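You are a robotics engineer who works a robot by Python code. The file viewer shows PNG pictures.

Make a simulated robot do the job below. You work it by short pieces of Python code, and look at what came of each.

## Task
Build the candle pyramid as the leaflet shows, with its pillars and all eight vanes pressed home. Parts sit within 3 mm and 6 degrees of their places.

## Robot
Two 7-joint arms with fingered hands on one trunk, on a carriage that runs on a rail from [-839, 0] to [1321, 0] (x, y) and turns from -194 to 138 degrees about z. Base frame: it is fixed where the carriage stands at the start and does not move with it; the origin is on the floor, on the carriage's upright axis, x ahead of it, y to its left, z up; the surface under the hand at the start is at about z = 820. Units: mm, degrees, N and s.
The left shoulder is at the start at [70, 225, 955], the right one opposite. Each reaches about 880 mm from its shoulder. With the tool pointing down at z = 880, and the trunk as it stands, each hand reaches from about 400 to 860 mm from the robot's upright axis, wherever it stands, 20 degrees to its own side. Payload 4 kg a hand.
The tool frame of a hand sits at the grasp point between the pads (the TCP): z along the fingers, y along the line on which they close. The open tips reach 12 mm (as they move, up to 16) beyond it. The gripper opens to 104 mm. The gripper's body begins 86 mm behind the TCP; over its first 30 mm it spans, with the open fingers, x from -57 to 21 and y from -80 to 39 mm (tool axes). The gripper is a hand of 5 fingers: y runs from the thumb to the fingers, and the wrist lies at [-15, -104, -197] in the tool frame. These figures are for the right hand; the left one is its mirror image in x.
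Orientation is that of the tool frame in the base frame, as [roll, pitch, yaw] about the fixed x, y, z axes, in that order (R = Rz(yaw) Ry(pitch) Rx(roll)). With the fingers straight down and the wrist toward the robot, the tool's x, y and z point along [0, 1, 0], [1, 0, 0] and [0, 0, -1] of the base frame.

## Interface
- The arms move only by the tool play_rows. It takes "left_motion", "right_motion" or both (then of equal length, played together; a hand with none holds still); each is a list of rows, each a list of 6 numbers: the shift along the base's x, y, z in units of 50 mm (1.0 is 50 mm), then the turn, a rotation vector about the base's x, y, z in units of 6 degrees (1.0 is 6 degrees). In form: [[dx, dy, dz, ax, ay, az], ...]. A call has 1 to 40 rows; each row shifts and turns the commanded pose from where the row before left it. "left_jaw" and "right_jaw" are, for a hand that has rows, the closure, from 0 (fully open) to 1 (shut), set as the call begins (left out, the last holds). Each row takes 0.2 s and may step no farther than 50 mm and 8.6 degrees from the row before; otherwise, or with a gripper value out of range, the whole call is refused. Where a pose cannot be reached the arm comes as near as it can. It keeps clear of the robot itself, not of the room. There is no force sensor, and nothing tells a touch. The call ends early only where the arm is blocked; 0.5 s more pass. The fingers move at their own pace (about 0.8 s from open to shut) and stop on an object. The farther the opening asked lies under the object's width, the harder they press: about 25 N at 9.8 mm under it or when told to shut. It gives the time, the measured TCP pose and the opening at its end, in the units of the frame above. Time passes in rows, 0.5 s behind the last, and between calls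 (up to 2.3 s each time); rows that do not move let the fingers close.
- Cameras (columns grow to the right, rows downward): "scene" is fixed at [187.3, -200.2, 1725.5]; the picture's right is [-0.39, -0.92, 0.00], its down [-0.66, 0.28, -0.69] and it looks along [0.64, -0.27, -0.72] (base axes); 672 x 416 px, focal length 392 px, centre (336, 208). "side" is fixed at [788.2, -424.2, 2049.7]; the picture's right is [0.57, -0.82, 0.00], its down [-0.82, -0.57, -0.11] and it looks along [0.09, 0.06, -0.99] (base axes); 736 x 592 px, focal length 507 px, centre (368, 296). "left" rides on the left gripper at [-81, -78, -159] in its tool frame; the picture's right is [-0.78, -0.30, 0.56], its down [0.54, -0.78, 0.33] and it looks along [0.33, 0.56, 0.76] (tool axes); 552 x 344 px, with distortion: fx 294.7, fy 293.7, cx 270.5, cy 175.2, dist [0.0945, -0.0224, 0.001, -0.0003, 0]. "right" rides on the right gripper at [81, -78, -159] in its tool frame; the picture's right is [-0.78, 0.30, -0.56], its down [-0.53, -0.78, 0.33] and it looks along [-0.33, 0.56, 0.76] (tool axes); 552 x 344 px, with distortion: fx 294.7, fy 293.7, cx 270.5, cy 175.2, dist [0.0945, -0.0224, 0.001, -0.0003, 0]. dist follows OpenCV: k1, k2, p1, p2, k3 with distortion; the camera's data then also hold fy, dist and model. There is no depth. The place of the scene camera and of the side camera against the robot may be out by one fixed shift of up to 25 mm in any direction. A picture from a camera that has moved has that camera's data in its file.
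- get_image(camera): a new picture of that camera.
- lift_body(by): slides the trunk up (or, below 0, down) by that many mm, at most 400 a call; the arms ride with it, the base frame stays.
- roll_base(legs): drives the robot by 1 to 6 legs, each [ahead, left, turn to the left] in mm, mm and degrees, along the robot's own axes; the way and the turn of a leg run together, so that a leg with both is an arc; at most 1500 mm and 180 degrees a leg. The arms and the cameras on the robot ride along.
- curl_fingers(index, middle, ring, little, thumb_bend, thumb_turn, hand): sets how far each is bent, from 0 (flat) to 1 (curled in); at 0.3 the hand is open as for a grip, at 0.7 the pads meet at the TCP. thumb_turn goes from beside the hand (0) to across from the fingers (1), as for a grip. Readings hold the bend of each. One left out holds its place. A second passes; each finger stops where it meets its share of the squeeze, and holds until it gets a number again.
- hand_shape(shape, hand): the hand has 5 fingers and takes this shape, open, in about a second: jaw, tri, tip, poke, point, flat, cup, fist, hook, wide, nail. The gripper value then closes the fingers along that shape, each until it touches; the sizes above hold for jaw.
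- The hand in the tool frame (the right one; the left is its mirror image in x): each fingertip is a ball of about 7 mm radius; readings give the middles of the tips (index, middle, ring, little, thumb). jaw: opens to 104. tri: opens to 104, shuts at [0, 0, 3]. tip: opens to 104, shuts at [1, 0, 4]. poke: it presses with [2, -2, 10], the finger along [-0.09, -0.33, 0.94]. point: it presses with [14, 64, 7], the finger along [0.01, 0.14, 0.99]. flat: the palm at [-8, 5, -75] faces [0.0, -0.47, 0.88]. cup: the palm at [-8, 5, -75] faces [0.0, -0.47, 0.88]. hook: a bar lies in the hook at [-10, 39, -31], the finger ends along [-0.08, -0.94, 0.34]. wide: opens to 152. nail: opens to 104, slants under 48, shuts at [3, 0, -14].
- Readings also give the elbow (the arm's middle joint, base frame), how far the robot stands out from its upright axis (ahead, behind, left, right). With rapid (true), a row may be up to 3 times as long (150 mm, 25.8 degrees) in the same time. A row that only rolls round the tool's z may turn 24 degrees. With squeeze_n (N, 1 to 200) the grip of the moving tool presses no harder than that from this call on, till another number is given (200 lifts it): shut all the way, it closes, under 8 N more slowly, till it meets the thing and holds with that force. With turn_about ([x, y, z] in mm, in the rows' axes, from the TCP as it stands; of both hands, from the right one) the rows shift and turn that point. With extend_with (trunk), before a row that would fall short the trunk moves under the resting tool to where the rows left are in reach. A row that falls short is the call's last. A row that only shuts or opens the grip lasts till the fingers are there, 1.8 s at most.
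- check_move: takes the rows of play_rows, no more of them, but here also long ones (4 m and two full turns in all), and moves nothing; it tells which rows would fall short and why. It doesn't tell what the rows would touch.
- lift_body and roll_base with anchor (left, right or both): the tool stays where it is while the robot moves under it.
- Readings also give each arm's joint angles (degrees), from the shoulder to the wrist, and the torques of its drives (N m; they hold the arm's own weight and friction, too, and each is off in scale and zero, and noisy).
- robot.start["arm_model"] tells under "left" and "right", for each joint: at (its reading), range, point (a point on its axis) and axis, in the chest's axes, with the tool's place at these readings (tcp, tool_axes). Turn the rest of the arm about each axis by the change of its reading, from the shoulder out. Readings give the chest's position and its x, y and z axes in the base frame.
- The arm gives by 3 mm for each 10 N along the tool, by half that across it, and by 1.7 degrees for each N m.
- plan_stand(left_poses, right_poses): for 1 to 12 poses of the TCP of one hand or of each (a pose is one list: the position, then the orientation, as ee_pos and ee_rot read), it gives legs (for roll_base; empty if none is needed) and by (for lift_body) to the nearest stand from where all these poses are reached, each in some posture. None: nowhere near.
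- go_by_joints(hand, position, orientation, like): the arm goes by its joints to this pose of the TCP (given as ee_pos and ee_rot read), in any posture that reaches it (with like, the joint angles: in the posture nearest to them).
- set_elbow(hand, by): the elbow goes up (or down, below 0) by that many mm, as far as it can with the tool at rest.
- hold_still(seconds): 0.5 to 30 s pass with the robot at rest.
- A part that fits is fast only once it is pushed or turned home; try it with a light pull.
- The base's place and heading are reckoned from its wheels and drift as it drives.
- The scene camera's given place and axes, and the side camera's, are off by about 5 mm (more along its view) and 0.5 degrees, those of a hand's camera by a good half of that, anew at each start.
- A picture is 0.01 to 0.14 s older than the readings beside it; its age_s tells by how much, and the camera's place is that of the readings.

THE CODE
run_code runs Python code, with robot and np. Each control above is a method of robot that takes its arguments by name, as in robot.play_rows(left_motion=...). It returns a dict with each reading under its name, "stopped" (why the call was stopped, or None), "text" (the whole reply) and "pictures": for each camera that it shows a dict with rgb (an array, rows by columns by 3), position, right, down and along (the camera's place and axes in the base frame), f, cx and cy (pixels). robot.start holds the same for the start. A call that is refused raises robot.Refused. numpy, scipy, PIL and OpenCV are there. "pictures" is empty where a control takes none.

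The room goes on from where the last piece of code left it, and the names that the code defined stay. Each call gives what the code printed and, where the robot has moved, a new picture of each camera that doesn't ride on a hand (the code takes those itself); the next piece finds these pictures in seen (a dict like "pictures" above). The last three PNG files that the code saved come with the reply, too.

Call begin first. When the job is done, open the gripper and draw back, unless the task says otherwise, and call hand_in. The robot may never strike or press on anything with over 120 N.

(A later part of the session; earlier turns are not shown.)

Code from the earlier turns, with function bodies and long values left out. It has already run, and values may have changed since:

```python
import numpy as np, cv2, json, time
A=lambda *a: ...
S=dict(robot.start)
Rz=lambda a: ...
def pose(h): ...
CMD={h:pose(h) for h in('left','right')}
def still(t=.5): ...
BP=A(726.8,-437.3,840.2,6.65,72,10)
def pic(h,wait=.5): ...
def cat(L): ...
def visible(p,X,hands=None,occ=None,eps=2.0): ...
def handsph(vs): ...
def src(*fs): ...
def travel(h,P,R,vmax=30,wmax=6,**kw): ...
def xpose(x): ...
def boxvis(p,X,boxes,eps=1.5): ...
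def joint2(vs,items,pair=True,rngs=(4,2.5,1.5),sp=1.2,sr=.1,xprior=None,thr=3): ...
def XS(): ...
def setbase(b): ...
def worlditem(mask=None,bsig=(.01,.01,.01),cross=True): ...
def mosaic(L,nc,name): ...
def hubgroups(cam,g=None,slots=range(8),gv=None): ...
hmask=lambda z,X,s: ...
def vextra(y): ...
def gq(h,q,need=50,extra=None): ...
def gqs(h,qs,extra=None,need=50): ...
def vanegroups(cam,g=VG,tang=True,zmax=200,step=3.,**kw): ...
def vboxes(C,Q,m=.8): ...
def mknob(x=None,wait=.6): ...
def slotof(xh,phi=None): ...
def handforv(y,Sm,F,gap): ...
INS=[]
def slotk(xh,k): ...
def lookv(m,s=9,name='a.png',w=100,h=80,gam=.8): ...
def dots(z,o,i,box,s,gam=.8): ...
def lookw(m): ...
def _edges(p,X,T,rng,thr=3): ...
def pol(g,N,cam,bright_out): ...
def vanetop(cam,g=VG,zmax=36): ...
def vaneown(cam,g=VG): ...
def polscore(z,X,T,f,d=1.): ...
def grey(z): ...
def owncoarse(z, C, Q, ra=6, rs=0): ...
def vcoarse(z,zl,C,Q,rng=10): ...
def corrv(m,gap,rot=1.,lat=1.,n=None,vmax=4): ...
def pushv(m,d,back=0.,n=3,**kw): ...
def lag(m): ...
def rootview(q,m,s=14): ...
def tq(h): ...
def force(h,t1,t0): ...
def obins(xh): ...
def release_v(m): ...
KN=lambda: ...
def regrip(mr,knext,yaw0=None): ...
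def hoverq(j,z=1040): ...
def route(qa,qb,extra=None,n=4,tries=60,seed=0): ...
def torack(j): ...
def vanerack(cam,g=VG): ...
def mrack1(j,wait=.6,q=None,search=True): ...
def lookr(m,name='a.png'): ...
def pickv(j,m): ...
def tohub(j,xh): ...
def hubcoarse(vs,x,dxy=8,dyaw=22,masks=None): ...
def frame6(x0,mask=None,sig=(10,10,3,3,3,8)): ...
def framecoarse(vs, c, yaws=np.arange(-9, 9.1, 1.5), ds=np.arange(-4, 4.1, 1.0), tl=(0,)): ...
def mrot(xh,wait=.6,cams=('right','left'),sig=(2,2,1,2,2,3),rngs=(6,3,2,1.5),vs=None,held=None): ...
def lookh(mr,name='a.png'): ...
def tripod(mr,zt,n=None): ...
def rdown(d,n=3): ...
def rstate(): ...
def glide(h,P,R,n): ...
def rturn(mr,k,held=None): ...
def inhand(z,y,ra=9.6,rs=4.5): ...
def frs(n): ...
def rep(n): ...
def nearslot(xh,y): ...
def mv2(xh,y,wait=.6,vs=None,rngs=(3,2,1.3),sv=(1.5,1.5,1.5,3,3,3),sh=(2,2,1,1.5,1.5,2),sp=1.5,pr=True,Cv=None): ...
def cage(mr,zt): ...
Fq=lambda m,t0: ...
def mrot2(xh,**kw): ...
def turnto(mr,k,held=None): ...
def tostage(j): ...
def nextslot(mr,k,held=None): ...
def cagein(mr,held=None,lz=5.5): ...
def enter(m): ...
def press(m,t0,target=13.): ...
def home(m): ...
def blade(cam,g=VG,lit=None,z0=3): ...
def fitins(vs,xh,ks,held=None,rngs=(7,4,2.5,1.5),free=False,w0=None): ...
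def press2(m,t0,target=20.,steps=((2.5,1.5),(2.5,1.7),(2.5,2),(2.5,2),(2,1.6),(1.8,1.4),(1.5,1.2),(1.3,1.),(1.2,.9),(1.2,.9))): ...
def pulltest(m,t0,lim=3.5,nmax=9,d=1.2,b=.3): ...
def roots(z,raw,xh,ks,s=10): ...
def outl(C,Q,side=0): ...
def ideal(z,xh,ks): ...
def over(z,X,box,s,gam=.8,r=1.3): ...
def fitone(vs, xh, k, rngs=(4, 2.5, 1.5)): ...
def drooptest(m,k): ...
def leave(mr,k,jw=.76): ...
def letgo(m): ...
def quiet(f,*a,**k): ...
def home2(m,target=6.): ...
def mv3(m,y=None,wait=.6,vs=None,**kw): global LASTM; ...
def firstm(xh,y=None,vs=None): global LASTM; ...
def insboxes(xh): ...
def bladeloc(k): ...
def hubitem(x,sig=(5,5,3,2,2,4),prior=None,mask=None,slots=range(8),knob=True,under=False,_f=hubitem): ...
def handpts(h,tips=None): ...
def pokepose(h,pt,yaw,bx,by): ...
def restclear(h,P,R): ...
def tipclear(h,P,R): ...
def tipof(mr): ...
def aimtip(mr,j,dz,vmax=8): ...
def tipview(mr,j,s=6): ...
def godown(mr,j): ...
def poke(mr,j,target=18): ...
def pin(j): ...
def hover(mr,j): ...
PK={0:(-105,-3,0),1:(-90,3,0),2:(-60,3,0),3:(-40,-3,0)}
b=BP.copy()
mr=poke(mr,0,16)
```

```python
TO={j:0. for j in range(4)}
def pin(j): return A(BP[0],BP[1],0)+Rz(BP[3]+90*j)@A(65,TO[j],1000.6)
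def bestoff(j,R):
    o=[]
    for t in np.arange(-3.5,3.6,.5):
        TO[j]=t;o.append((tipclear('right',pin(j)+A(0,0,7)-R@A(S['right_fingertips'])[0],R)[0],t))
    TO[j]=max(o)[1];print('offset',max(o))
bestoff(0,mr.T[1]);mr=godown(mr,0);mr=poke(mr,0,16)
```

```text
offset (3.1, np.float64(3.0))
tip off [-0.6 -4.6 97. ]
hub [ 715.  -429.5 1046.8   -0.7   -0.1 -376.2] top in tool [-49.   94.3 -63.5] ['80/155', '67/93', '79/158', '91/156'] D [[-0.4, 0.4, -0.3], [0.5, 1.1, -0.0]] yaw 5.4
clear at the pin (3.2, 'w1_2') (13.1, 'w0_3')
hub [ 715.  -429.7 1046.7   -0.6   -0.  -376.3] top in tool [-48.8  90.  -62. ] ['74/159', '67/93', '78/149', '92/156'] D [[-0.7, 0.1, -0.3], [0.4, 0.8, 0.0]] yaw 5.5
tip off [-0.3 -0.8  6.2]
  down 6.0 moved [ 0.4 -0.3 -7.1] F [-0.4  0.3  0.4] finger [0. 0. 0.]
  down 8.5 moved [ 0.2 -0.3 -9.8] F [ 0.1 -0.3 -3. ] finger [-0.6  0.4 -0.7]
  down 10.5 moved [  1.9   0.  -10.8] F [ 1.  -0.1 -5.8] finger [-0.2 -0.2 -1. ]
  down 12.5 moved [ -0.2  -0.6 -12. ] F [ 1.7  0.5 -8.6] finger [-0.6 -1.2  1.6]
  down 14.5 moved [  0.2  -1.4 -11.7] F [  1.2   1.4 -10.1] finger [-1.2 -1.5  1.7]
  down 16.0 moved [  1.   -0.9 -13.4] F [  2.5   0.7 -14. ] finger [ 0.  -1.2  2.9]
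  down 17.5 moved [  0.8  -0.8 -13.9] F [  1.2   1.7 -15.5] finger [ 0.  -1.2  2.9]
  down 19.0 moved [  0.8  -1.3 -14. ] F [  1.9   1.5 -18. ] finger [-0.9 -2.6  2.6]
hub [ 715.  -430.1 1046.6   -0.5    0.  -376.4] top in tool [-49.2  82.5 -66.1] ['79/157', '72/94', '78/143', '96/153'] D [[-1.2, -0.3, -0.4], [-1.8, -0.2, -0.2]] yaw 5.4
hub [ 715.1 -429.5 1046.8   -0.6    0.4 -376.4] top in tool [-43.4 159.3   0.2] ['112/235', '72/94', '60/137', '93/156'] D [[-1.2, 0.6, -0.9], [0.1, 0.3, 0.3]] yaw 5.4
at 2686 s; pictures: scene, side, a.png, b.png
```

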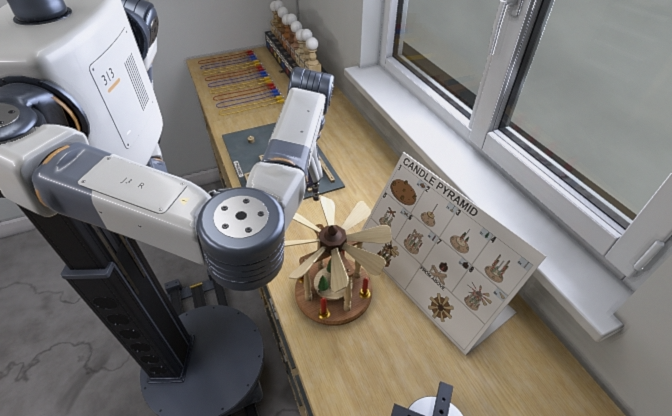

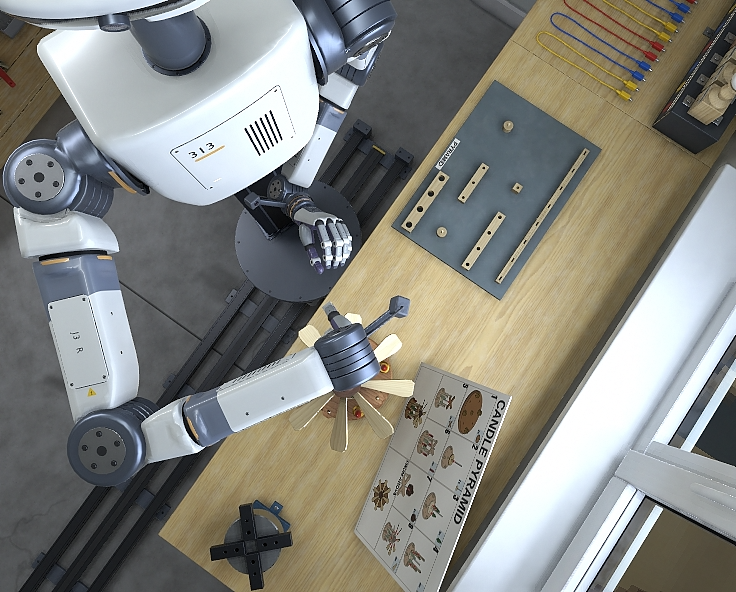

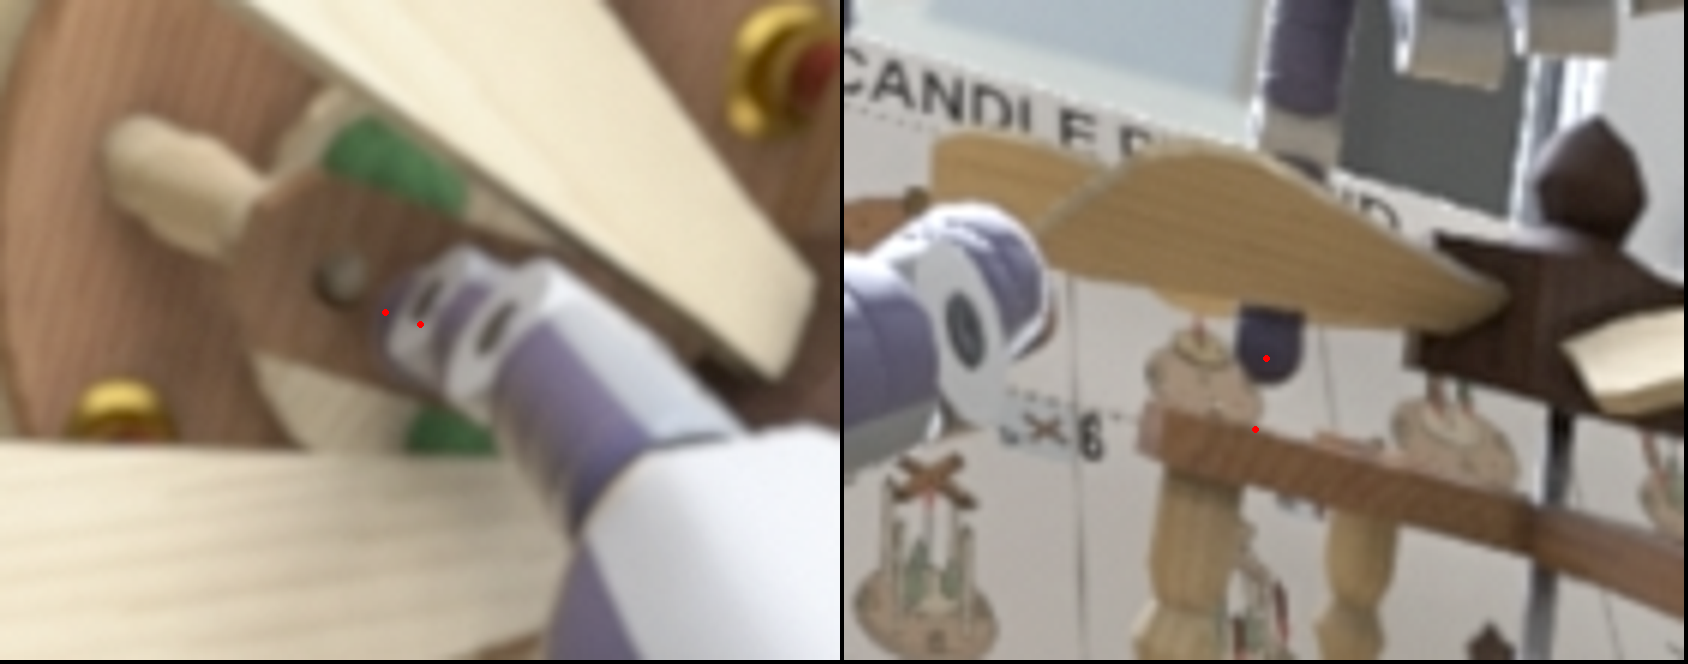

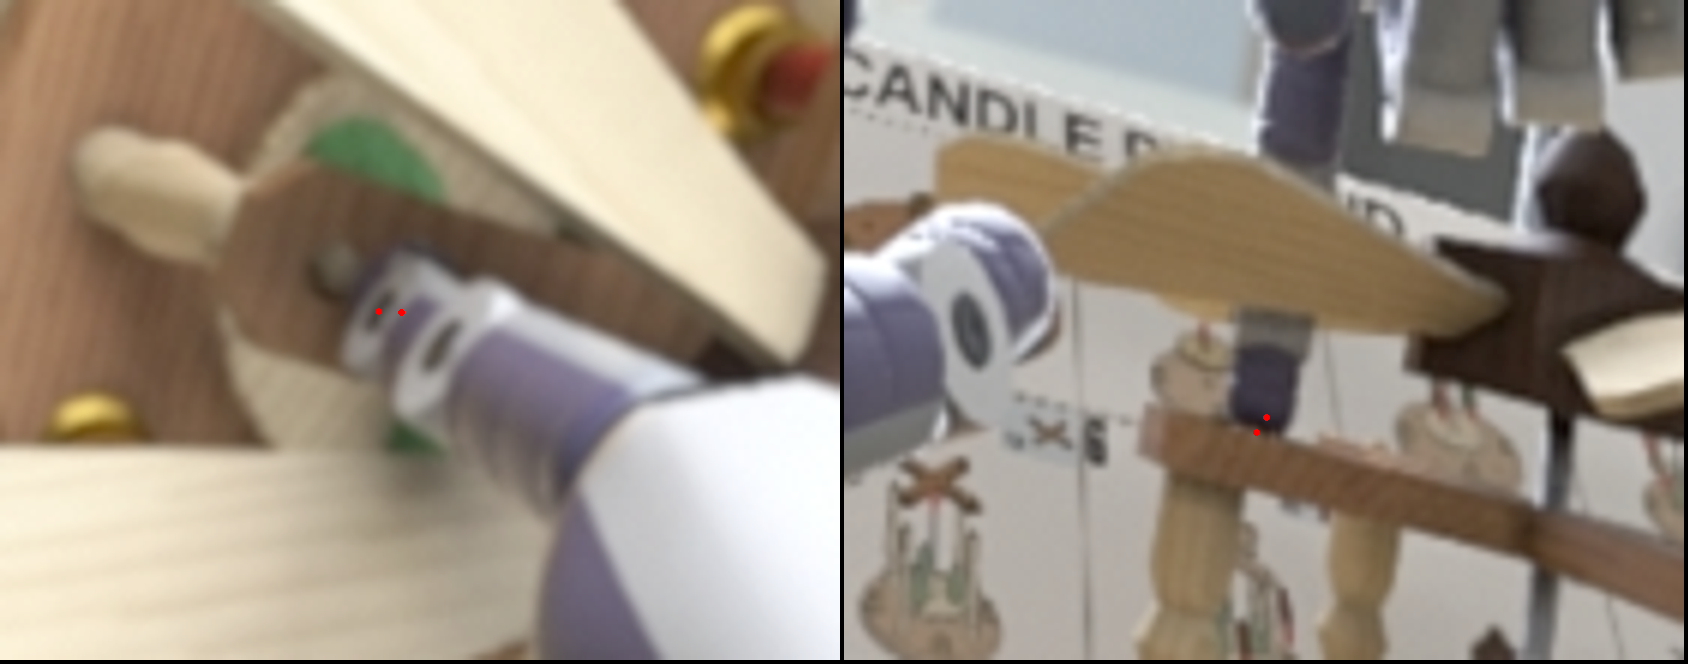

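```python
PK={0:(-105,-3,-1),1:(-90,3,-1),2:(-60,3,-1),3:(-40,-3,-1)}
j=1;mr=hover(mr,j);bestoff(j,mr.T[1]);mr=godown(mr,j);mr=poke(mr,j,16)
```

```text
right pos [ 695.2 -287.9 1161. ] rot [-133.2   -2.8    0.1] gap 92.9 q [ 79.  43. -82. 116.  92. -98.  50.] (np.float64(53.3), 'knob')
hub [ 714.6 -430.8 1046.7   -0.4    0.  -376.2] top in tool [ 14.7 179.3 -25.4] ['112/253', '64/92', '40/66', '97/156'] D [[-0.7, -0.8, -2.0], [0.3, -0.2, -0.0]] yaw 5.3
offset (3.5, np.float64(0.0))
tip off [-0.2 -2.8 97.9]
hub [ 715.1 -430.1 1047.    -1.     0.9 -376.1] top in tool [ 17.4 145.8 -60.5] ['83/207', '78/94', '29/58', '97/156'] D [[-1.2, -0.8, -4.1], [0.2, 0.0, -0.2]] yaw 5.3
clear at the pin (3.2, 'w3_2') (16.2, 'w2_2')
hub [ 715.2 -429.6 1046.9   -0.8    0.5 -376.2] top in tool [ 19.1 112.3 -88.4] ['67/173', '66/88', '28/55', '95/156'] D [[0.1, 0.0, -2.7], [-0.0, 0.6, -0.3]] yaw 5.5
tip off [1.2 1.  5.8]
  down 6.0 moved [-1.1  0.3 -5.4] F [ 0.2  0.2 -0.1] finger [ 0.4  0.7 -0.5]
  down 8.5 moved [-0.3  0.9 -9.5] F [ 0.6  0.1 -0.6] finger [-0.7  0.6 -1.5]
  down 10.5 moved [ -0.1  -0.9 -10.6] F [-0.3  1.  -0.4] finger [-0.5 -1.5  0.2]
  down 12.5 moved [  0.8  -0.6 -13. ] F [ 0.9 -0.1 -4.2] finger [-0.6 -0.8 -1.2]
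  down 14.5 moved [  0.1  -1.2 -11.3] F [ 0.8  1.  -6.9] finger [-0.5 -0.8 -0.7]
  down 16.0 moved [  0.9  -0.5 -12.8] F [  0.1   0.3 -10.4] finger [-0.7 -0.3  0.1]
  down 17.5 moved [  0.6  -1.  -13.6] F [  0.7   0.2 -14. ] finger [-0.5 -0.9 -1.2]
  down 19.0 moved [ -0.3  -0.5 -14.6] F [  1.8   0.7 -17.2] finger [ 0.8 -0.1 -0.3]
hub [ 714.7 -431.1 1046.5   -0.    -0.4 -376.4] top in tool [ 17.9 107.9 -93.5] ['71/165', '63/87', '35/56', '96/149'] D [[-0.7, 0.9, -1.6], [-0.3, 3.2, -1.2]] yaw 5.3
hub [ 715.2 -430.7 1046.7   -0.5    0.2 -376.2] top in tool [ 15.2 183.6 -23.5] ['115/249', '70/93', '37/66', '106/161'] D [[-1.8, 1.1, -1.5], [-1.1, 0.8, 0.1]] yaw 5.3
at 2714 s; pictures: scene, side, a.png, b.png
```

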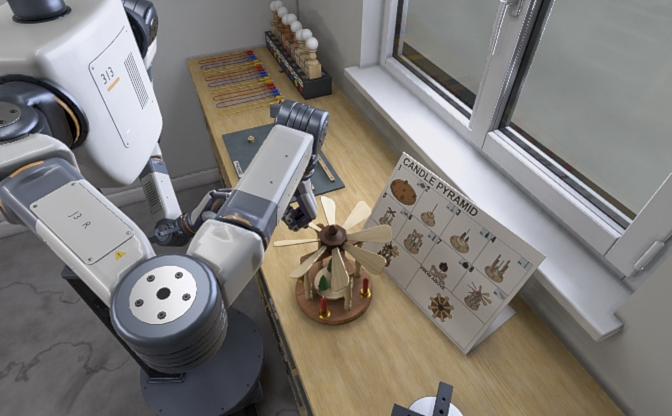

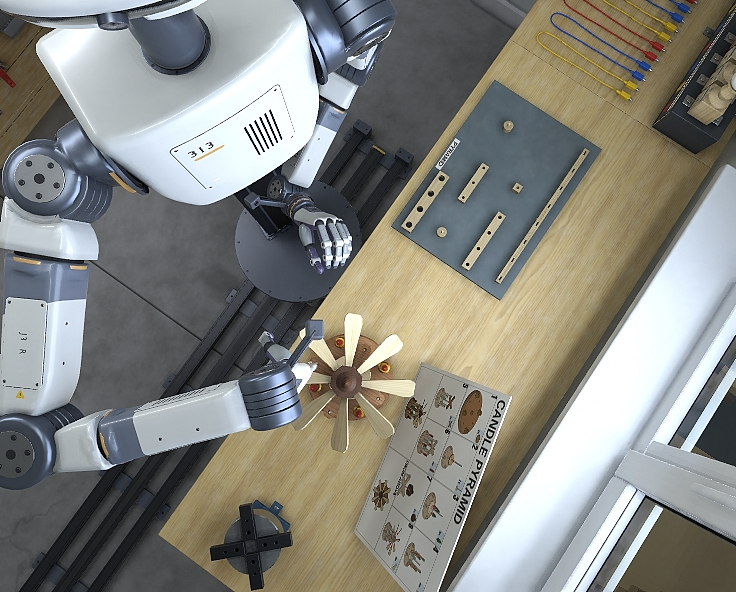

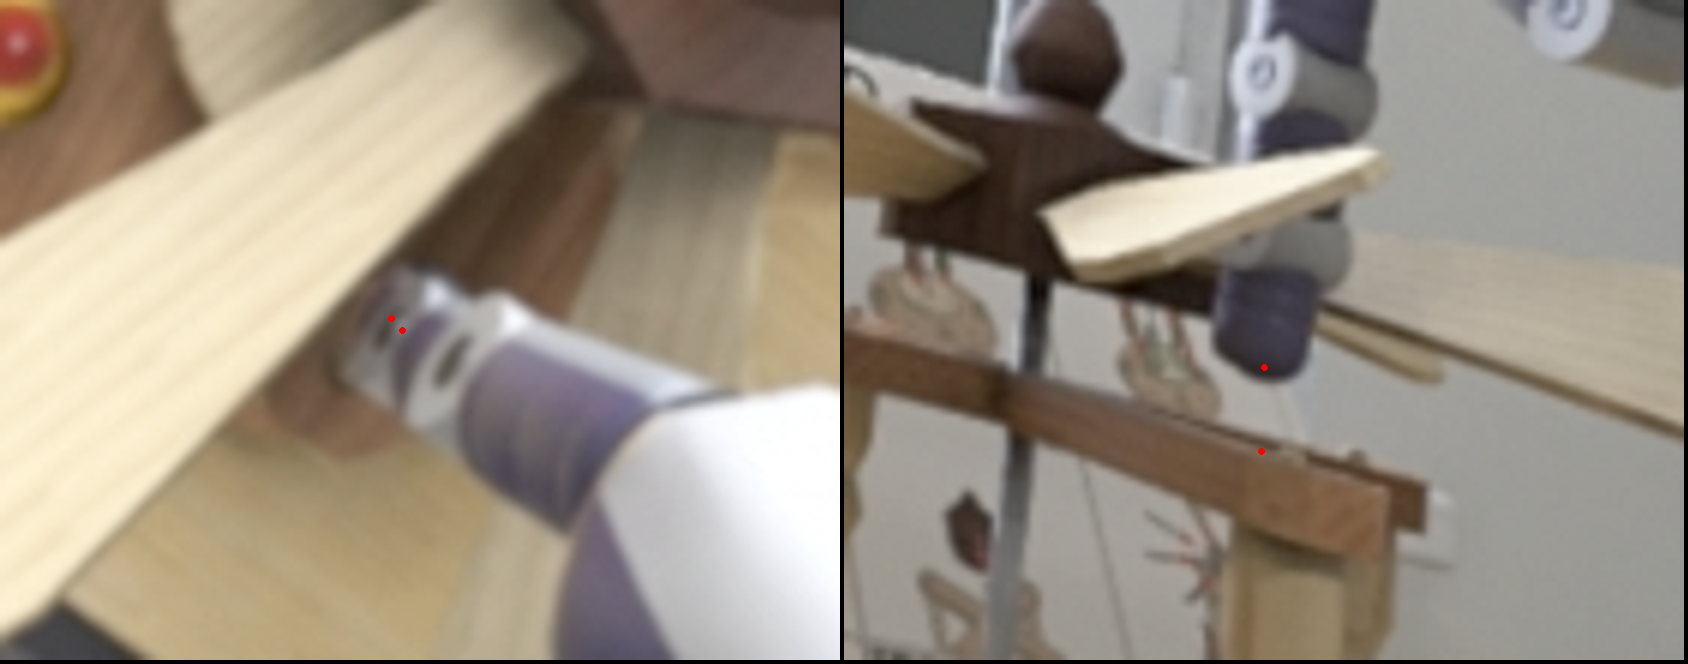

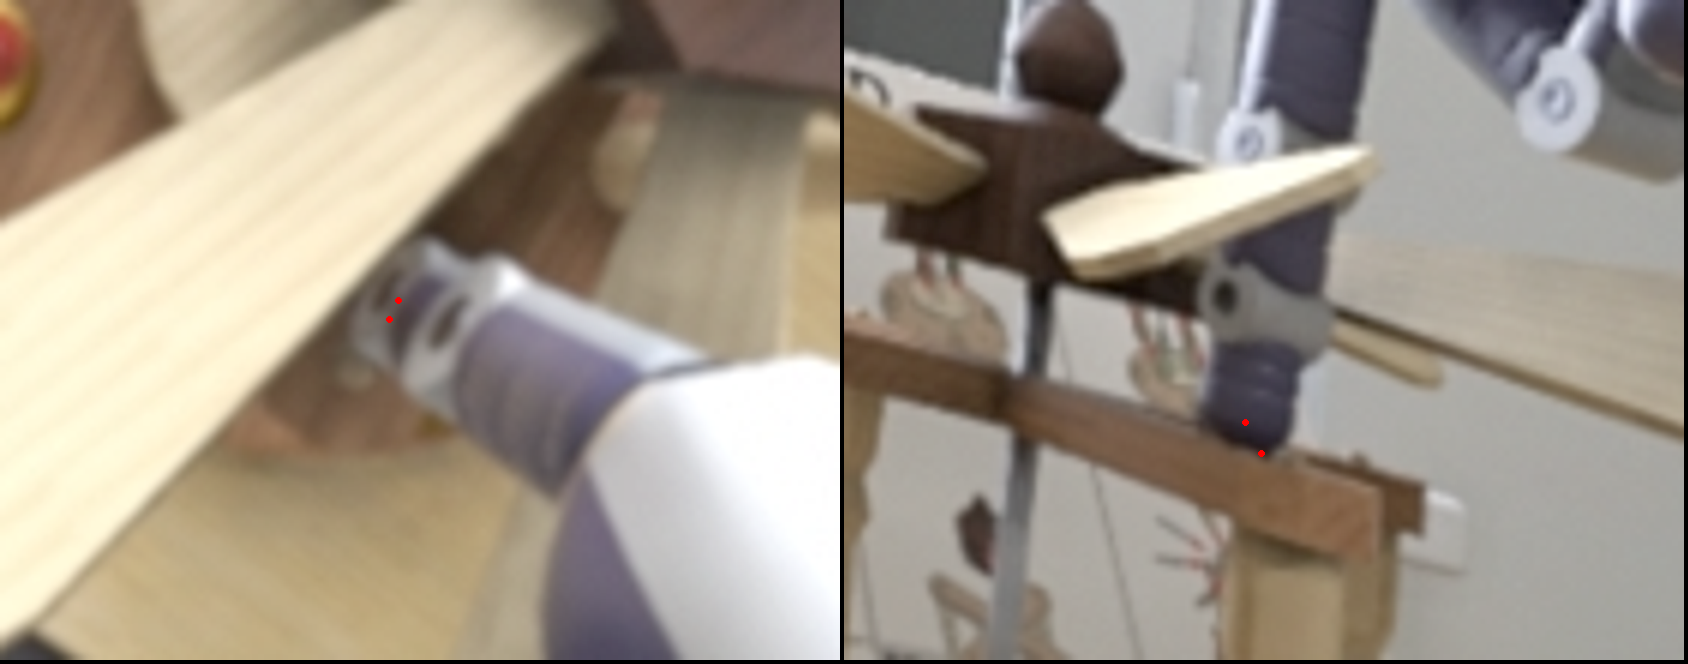

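```python
j=2;mr=hover(mr,j);bestoff(j,mr.T[1]);mr=godown(mr,j);mr=poke(mr,j,16)
```

```text
right pos [ 600. -380. 1160.] rot [-133.1   -3.1   29.8] gap 94.6 q [  82.   37.  -84.   91.   87. -102.    3.] (np.float64(49.0), 'knob')
hub [ 715.  -430.4 1046.7   -0.6    0.5 -376.5] top in tool [ 69.1 154.8   3.4] ['108/240', '78/94', '31/70', '100/162'] D [[-0.4, 2.0, -1.4], [-1.7, 1.1, 0.2]] yaw 5.4
offset (3.8, np.float64(0.0))
tip off [-0.7  0.5 97.9]
hub [ 715.5 -430.2 1046.7   -0.4    0.5 -376.3] top in tool [ 70.6 121.9 -27.4] ['85/214', '77/93', '36/57', '102/161'] D [[-1.1, 1.5, -2.6], [-1.2, 0.9, -0.0]] yaw 5.3
clear at the pin (4.1, 'w5_2') (11.2, 'w4_4')
hub [ 715.2 -430.  1046.7   -0.6    0.5 -376.4] top in tool [ 73.2  86.3 -56.6] ['83/188', '78/94', '28/48', '102/162'] D [[-0.5, 1.3, -2.0], [-1.4, 1.2, 0.3]] yaw 5.4
tip off [ 2.2 -2.4  6.4]
  down 6.0 moved [ 0.7  0.4 -6.9] F [0.2 0.1 0.2] finger [-1.   1.8 -0.9]
  down 8.5 moved [ -0.4   0.7 -10. ] F [ 0.6 -0.1 -0. ] finger [-1.1 -0.7  1.3]
  down 10.5 moved [ -0.6  -0.3 -11.9] F [-0.3  1.1 -0.8] finger [-0.9 -0.6 -0.2]
  down 12.5 moved [ -1.6  -0.4 -11.6] F [ 0.2  0.4 -3.3] finger [-1.6 -0.8  1.3]
  down 14.5 moved [  1.1  -1.  -12.7] F [ 0.1  1.  -7.8] finger [-0.9 -0.8  1.7]
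  down 16.0 moved [  0.2  -0.6 -13.3] F [-0.1  1.7 -9.7] finger [-0.3 -0.9  0.1]
  down 17.5 moved [  1.1   0.2 -14.9] F [  1.3   0.8 -13.9] finger [-0.1 -0.6 -0.7]
  down 19.0 moved [  1.1  -0.3 -15. ] F [  2.4  -1.8 -15.2] finger [-0.2  3.7 -5.3]
hub [ 716.2 -427.8 1047.7   -1.6    2.8 -375.6] top in tool [ 74.4  77.2 -63.4] ['14/177', '48/93', '19/46', '105/158'] D [[-1.2, 2.2, -1.0], [-2.1, 4.2, -0.9]] yaw 6.3
hub [ 715.8 -425.5 1048.1   -2.4    3.5 -375.9] top in tool [ 69.5 154.9  11.4] ['24/259', '42/91', '28/83', '102/160'] D [[-0.5, 1.2, 1.6], [-1.3, 4.3, -0.7]] yaw 6.3
at 2741 s; pictures: scene, side, a.png, b.png
```

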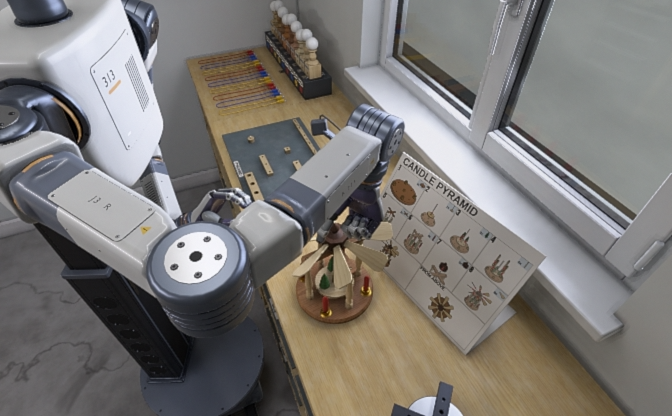

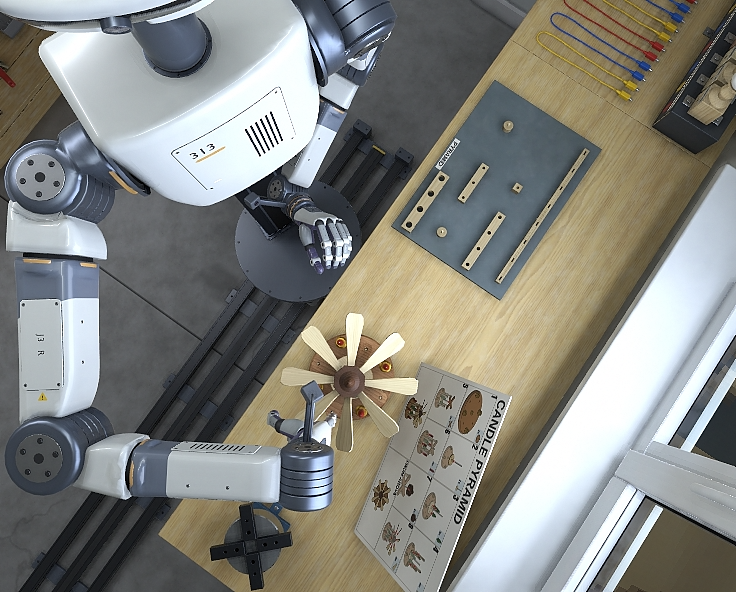

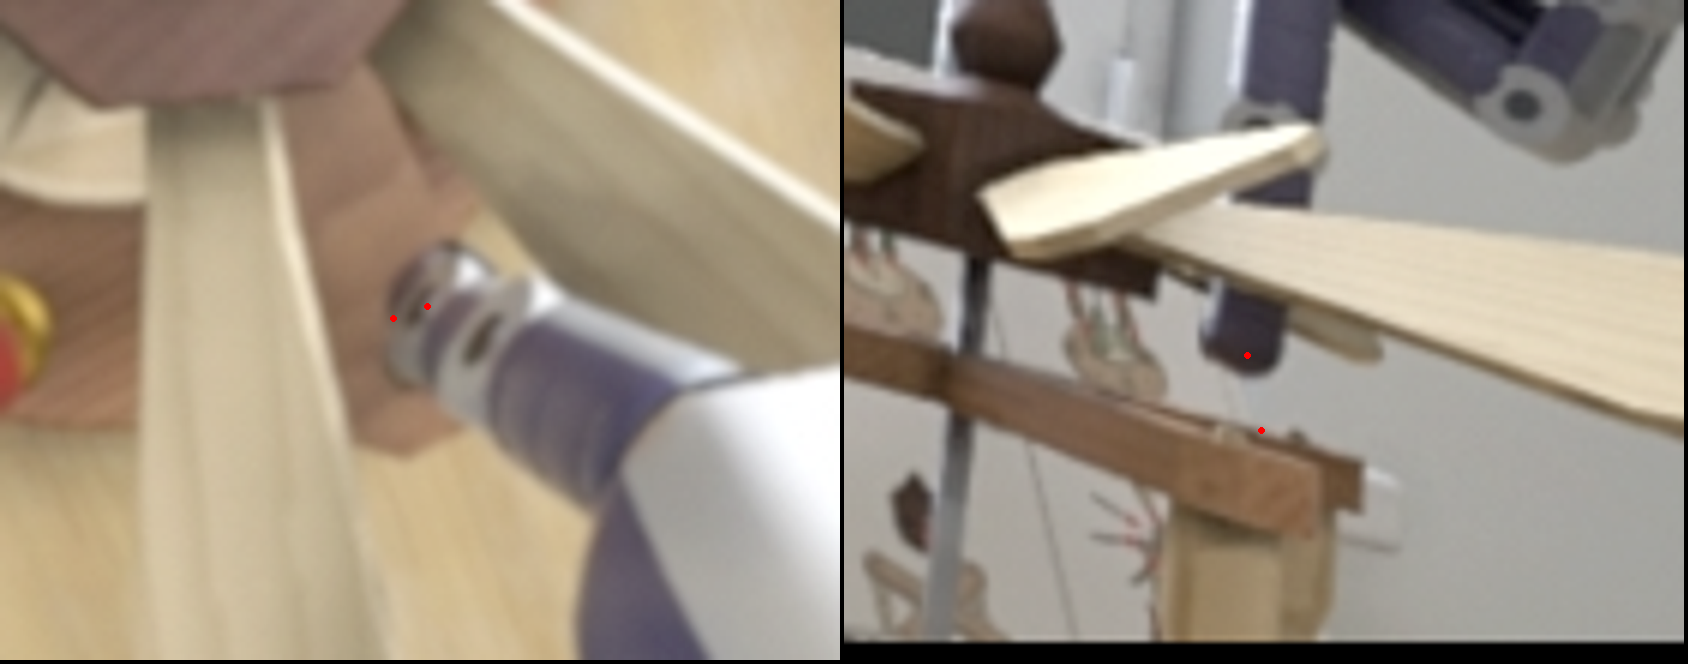

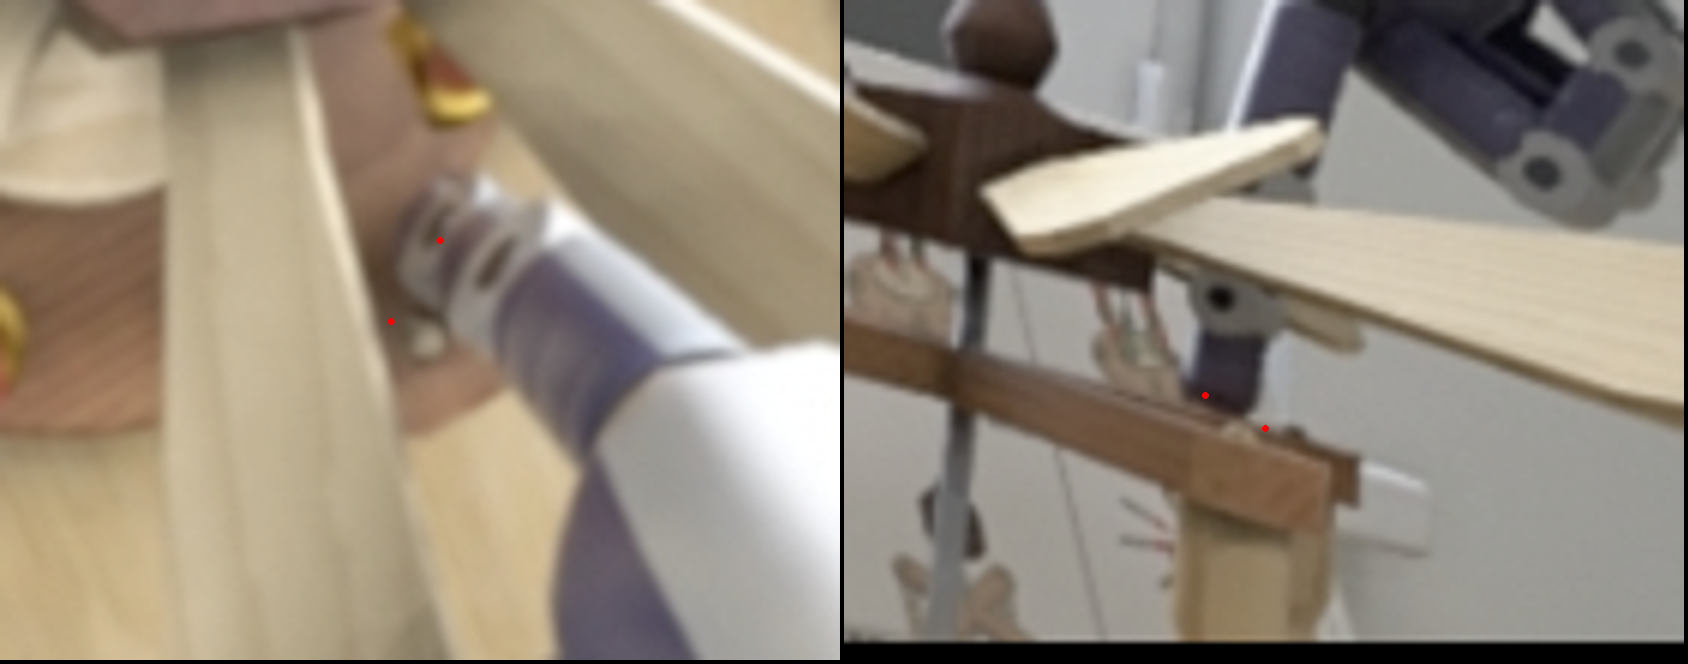

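```python
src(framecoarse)
def refit(mr,vs=None,dxy=10,dyaw=9):
    if vs is None: still(.6);vs=[pic(c,0) for c in('right','left')]
    x=mr.x.copy();x[:2]=BP[:2];x[2]=1046.6;x[3:5]=0;out=[];fs=[grey(z) for z in vs];hs=handsph(vs)
    for yw in np.arange(-dyaw,dyaw+.1,1.5):
        xx=x.copy();xx[5]+=yw;C,Q=xpose(xx);L=[]
        for i,z in enumerate(vs):
            G=hubgroups(Q.T@(z['position']-C),slots=[]);cam=Q.T@(z['position']-C)
            for k in INS:
                c,q=bladeloc(k);G+=[(X[::2]@q.T+c,T[::2]@q.T/np.linalg.norm(T[0])) for X,T in blade(q.T@(cam-c),z0=6)]
            X,T=cat(G);X=X@Q.T+C;T=T@Q.T;v=visible(z,X,hs[i],occ=[]);L.append((X[v],T[v]))
        for dx in np.arange(-dxy,dxy+.1,1):
            for dy in np.arange(-dxy,dxy+.1,1):
                out.append((sum(polscore(z,X+A(dx,dy,0),T,f) for z,f,(X,T) in zip(vs,fs,L)),dx,dy,yw))
    out.sort(reverse=True);print(A(out[:3]));x[:2]+=out[0][1:3];x[5]+=out[0][3]
    b=BP.copy();b[:2]+=out[0][1:3];setbase(b)
    for it in range(2):
        H=hubitem(x,(3,3,1,2,2,3),slots=[],mask=lambda z,X,s:boxvis(z,X,insboxes(s['h']),.1));H.occ=[]
        W=worlditem(lambda z,X,s:hmask(z,X,s)&boxvis(z,X,insboxes(s['h']),.1),bsig=(3,3,3))
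        v2,o=joint2(vs,[H,W],rngs=(6,3,2,1.5),sp=1.,sr=.15,thr=2);x=o['h'];b=BP.copy();b[[0,1,3]]=o['w'];setbase(b)
    print('base',BP[[0,1,3]],'hub',x.round(1),list(o['inl'].values()))
    mr=mrot(x,vs=vs);obins(mr.x);return mr
mr=refit(mr)
mosaic([over(mr.vs[0],np.vstack([ideal(mr.vs[0],mr.x,INS),mr.o['X'][0]['w']]),(60,0,460,260),4,r=1.2),over(mr.vs[1],np.vstack([ideal(mr.vs[1],mr.x,[0,1,2,3]),mr.o['X'][1]['w']]),(230,200,552,344),5,r=1.2)],1,'a.png')
```

```text
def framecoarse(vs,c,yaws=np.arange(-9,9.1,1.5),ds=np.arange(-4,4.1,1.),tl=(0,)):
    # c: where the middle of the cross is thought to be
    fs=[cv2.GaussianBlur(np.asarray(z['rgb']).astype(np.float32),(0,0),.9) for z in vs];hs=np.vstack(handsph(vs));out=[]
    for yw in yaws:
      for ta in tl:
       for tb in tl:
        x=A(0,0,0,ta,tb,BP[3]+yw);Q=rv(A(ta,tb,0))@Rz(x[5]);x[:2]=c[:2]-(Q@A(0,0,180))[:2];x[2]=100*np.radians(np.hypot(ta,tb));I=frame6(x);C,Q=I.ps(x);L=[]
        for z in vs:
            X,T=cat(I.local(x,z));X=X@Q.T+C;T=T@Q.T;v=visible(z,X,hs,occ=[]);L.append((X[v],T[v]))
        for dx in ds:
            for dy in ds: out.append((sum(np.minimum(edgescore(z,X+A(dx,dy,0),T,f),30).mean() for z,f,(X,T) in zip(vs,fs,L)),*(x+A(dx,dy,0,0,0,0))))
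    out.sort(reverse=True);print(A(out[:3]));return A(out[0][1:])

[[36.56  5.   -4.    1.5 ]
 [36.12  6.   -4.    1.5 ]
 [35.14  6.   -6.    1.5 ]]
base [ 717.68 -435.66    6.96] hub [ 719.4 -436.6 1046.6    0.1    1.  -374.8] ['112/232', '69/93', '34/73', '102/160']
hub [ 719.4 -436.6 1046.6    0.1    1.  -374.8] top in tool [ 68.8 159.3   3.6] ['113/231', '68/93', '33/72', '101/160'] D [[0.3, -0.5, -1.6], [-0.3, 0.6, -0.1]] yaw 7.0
at 2742 s; pictures: scene, side, a.png
```

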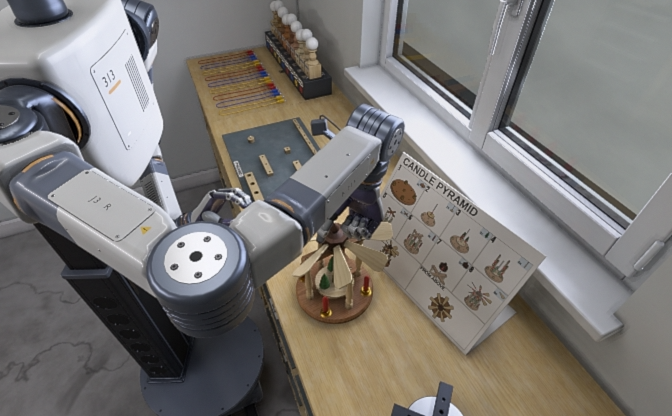

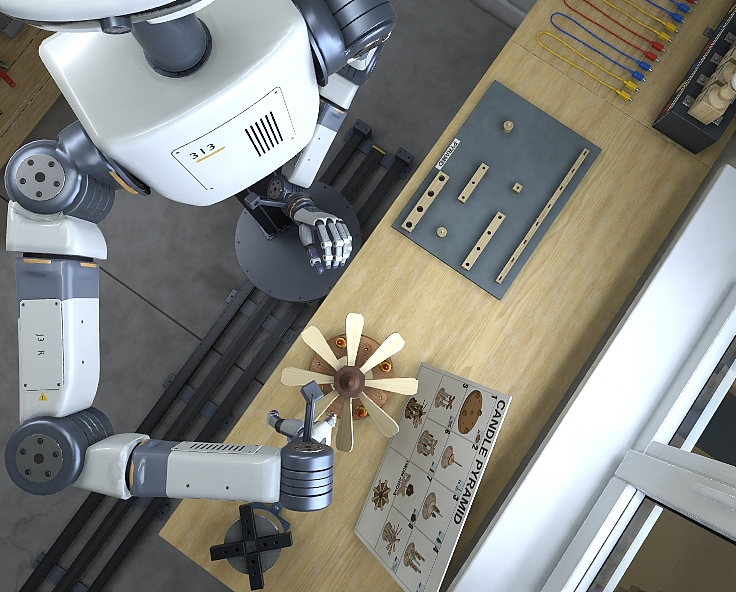

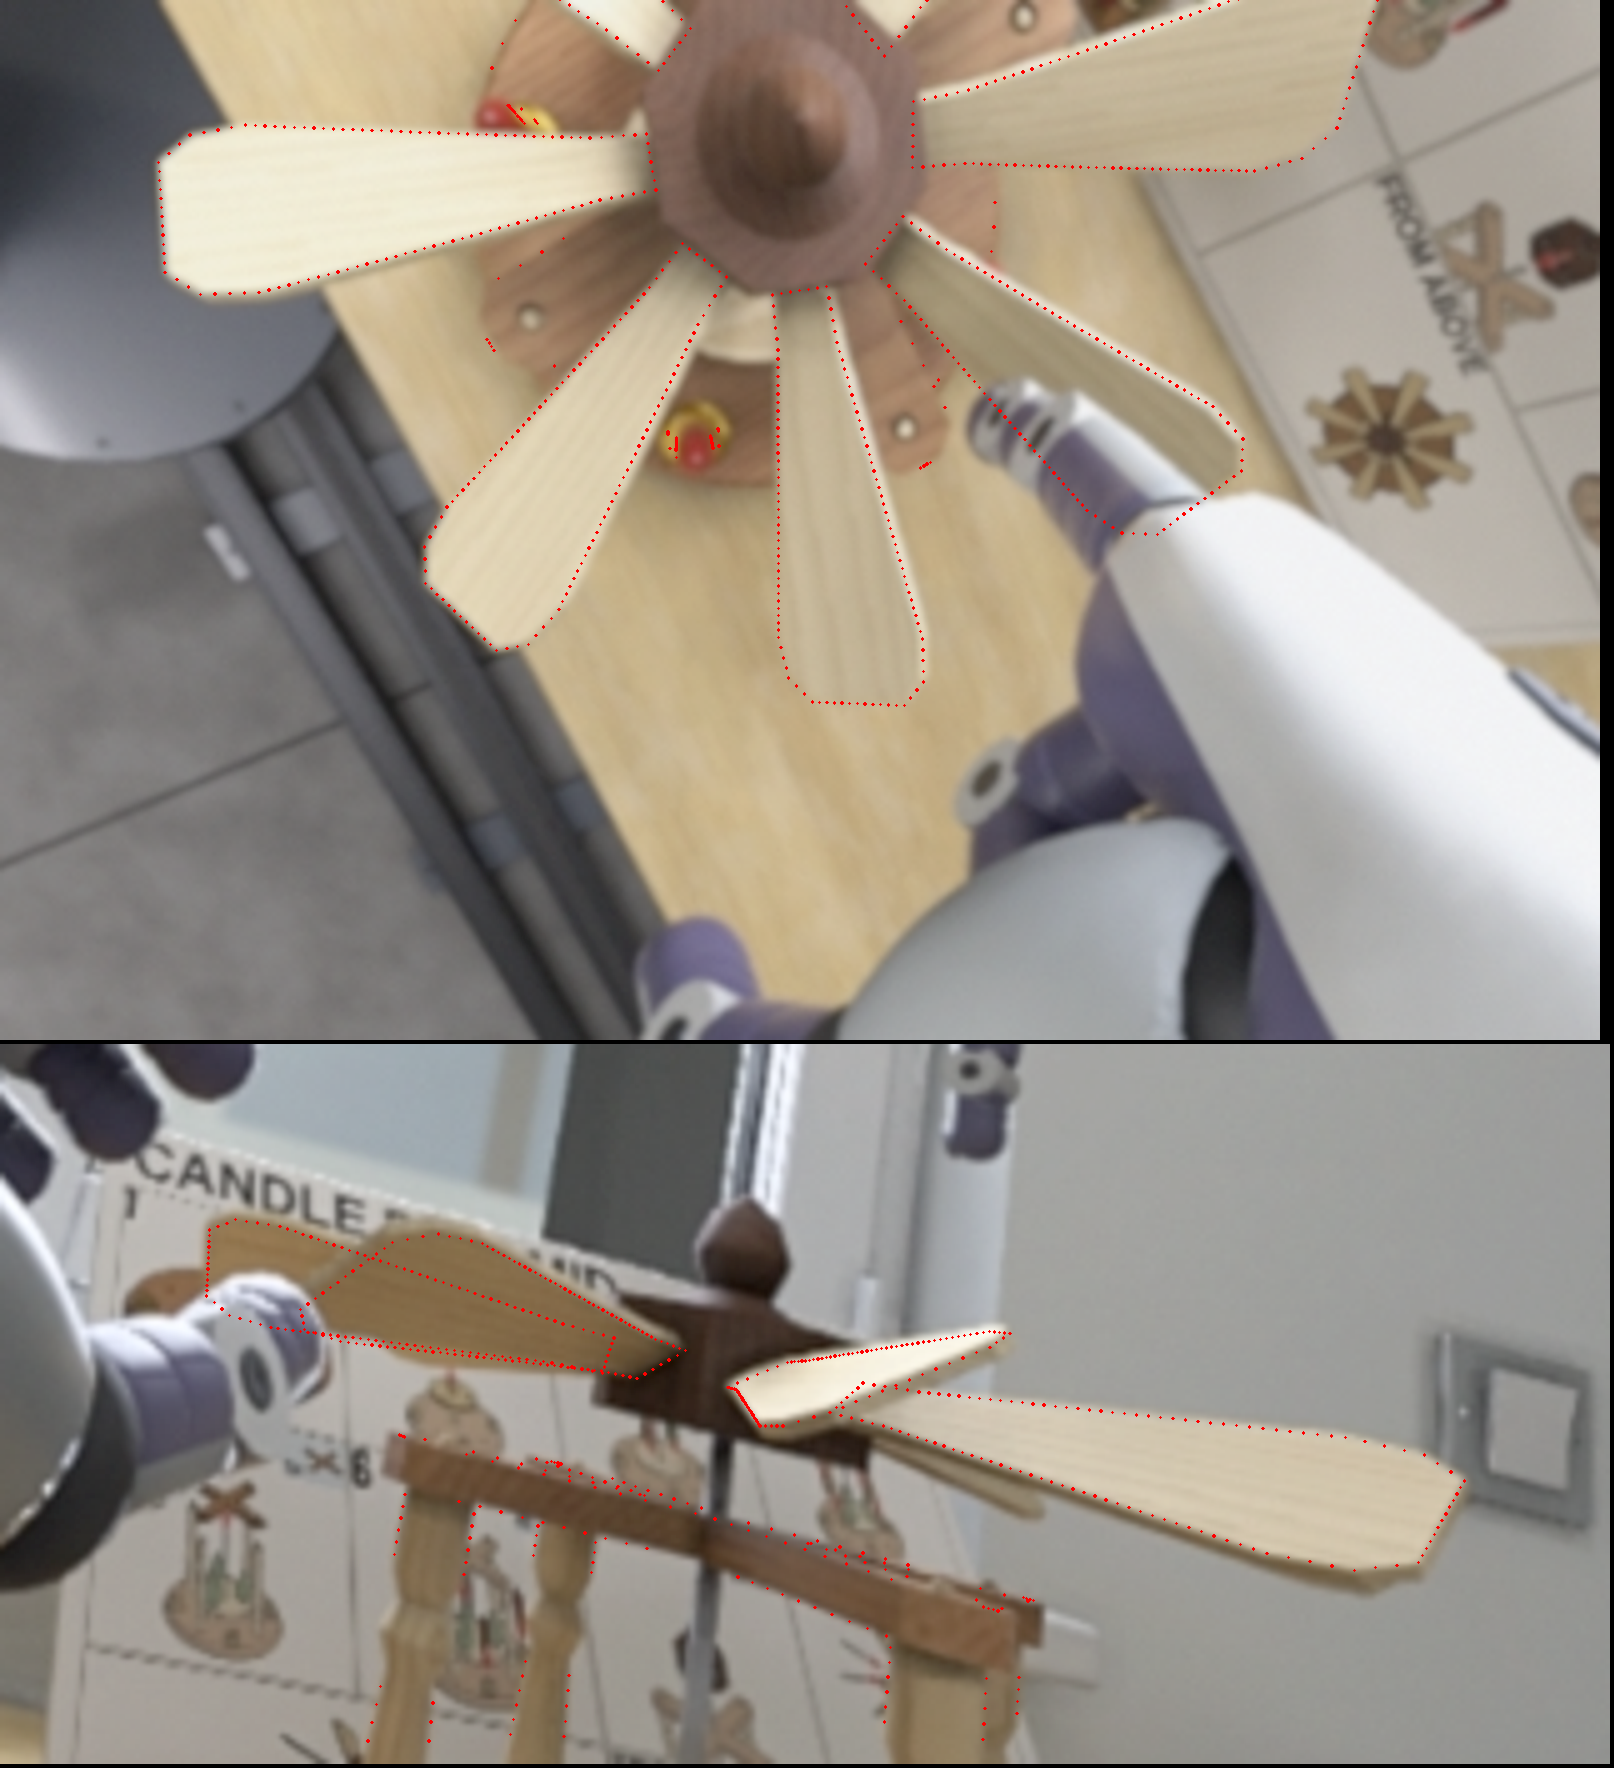

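```python
PK[3]=(-40,-2,0)
j=3;mr=hover(mr,j);bestoff(j,mr.T[1]);mr=godown(mr,j);mr=poke(mr,j,13.5)
```

```text
right pos [ 655.1 -455.6 1164. ] rot [-132.1    2.    49.6] gap 98.7 q [  86.   20.  -87.   80.   82. -101.  -12.] (np.float64(58.0), 'knob')
hub [ 720.  -436.2 1046.7   -0.2    1.3 -374.7] top in tool [ 62.1 108.6  48.7] ['156/314', '77/92', '62/103', '93/160'] D [[-1.2, -0.2, -2.6], [0.1, 0.2, -0.5]] yaw 6.7
offset (2.7, np.float64(2.5))
tip off [-3.7 -2.7 99. ]
hub [ 719.4 -436.7 1046.7   -0.1    1.1 -374.6] top in tool [55.8 73.5 17.8] ['147/293', '72/92', '40/62', '95/160'] D [[-1.1, -0.1, -2.0], [-0.1, 0.0, -0.3]] yaw 6.7
clear at the pin (2.3, 'w7_2') (14.1, 'w6_2')
tip off [-0.6 -0.3 51.9]
hub [ 719.3 -436.5 1046.9   -0.2    1.5 -374.6] top in tool [ 54.2  39.4 -11.6] ['115/265', '64/91', '31/40', '103/160'] D [[-1.5, -0.2, -1.2], [0.5, 0.9, -0.5]] yaw 6.6
tip off [ 0.3 -0.8  7.1]
  down 6.0 moved [-0.1  0.5 -8.3] F [ 0.2 -0.2 -0.3] finger [0. 0. 0.]
  down 8.5 moved [ 0.5  0.4 -9.4] F [ 0.6 -0.3 -0.6] finger [0. 0. 0.]
  down 10.5 moved [  0.1   0.5 -10.1] F [ 0.9  1.  -1.9] finger [ 0.6 -0.5  0.6]
  down 12.5 moved [ -1.8   0.4 -11.9] F [ 1.4 -0.2 -5.9] finger [-0.6 -1.4 -0.7]
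  down 14.5 moved [ -0.3   0.4 -11.6] F [ 1.2 -0.8 -9.2] finger [ 0.2 -1.3 -0.1]
  down 16.0 moved [ -0.7  -0.6 -11.6] F [  2.   -0.6 -11.9] finger [-0.1 -0.8 -0.8]
  down 17.5 moved [ -0.5   1.2 -12.9] F [  0.9  -0.9 -14.5] finger [-0.9 -1.6  1. ]
hub [ 717.8 -435.4 1046.8   -0.7    1.  -374.3] top in tool [ 52.9  29.8 -16.9] ['117/260', '69/92', '24/33', '97/159'] D [[-0.6, -1.1, -0.3], [0.1, 0.1, -0.0]] yaw 6.7
hub [ 718.5 -434.9 1046.9   -0.6    1.1 -374.6] top in tool [ 57.5 108.   51.3] ['149/318', '78/92', '44/80', '99/160'] D [[-1.0, -0.8, -2.0], [0.3, -0.3, -0.5]] yaw 6.7
at 2765 s; pictures: scene, side, a.png, b.png
```

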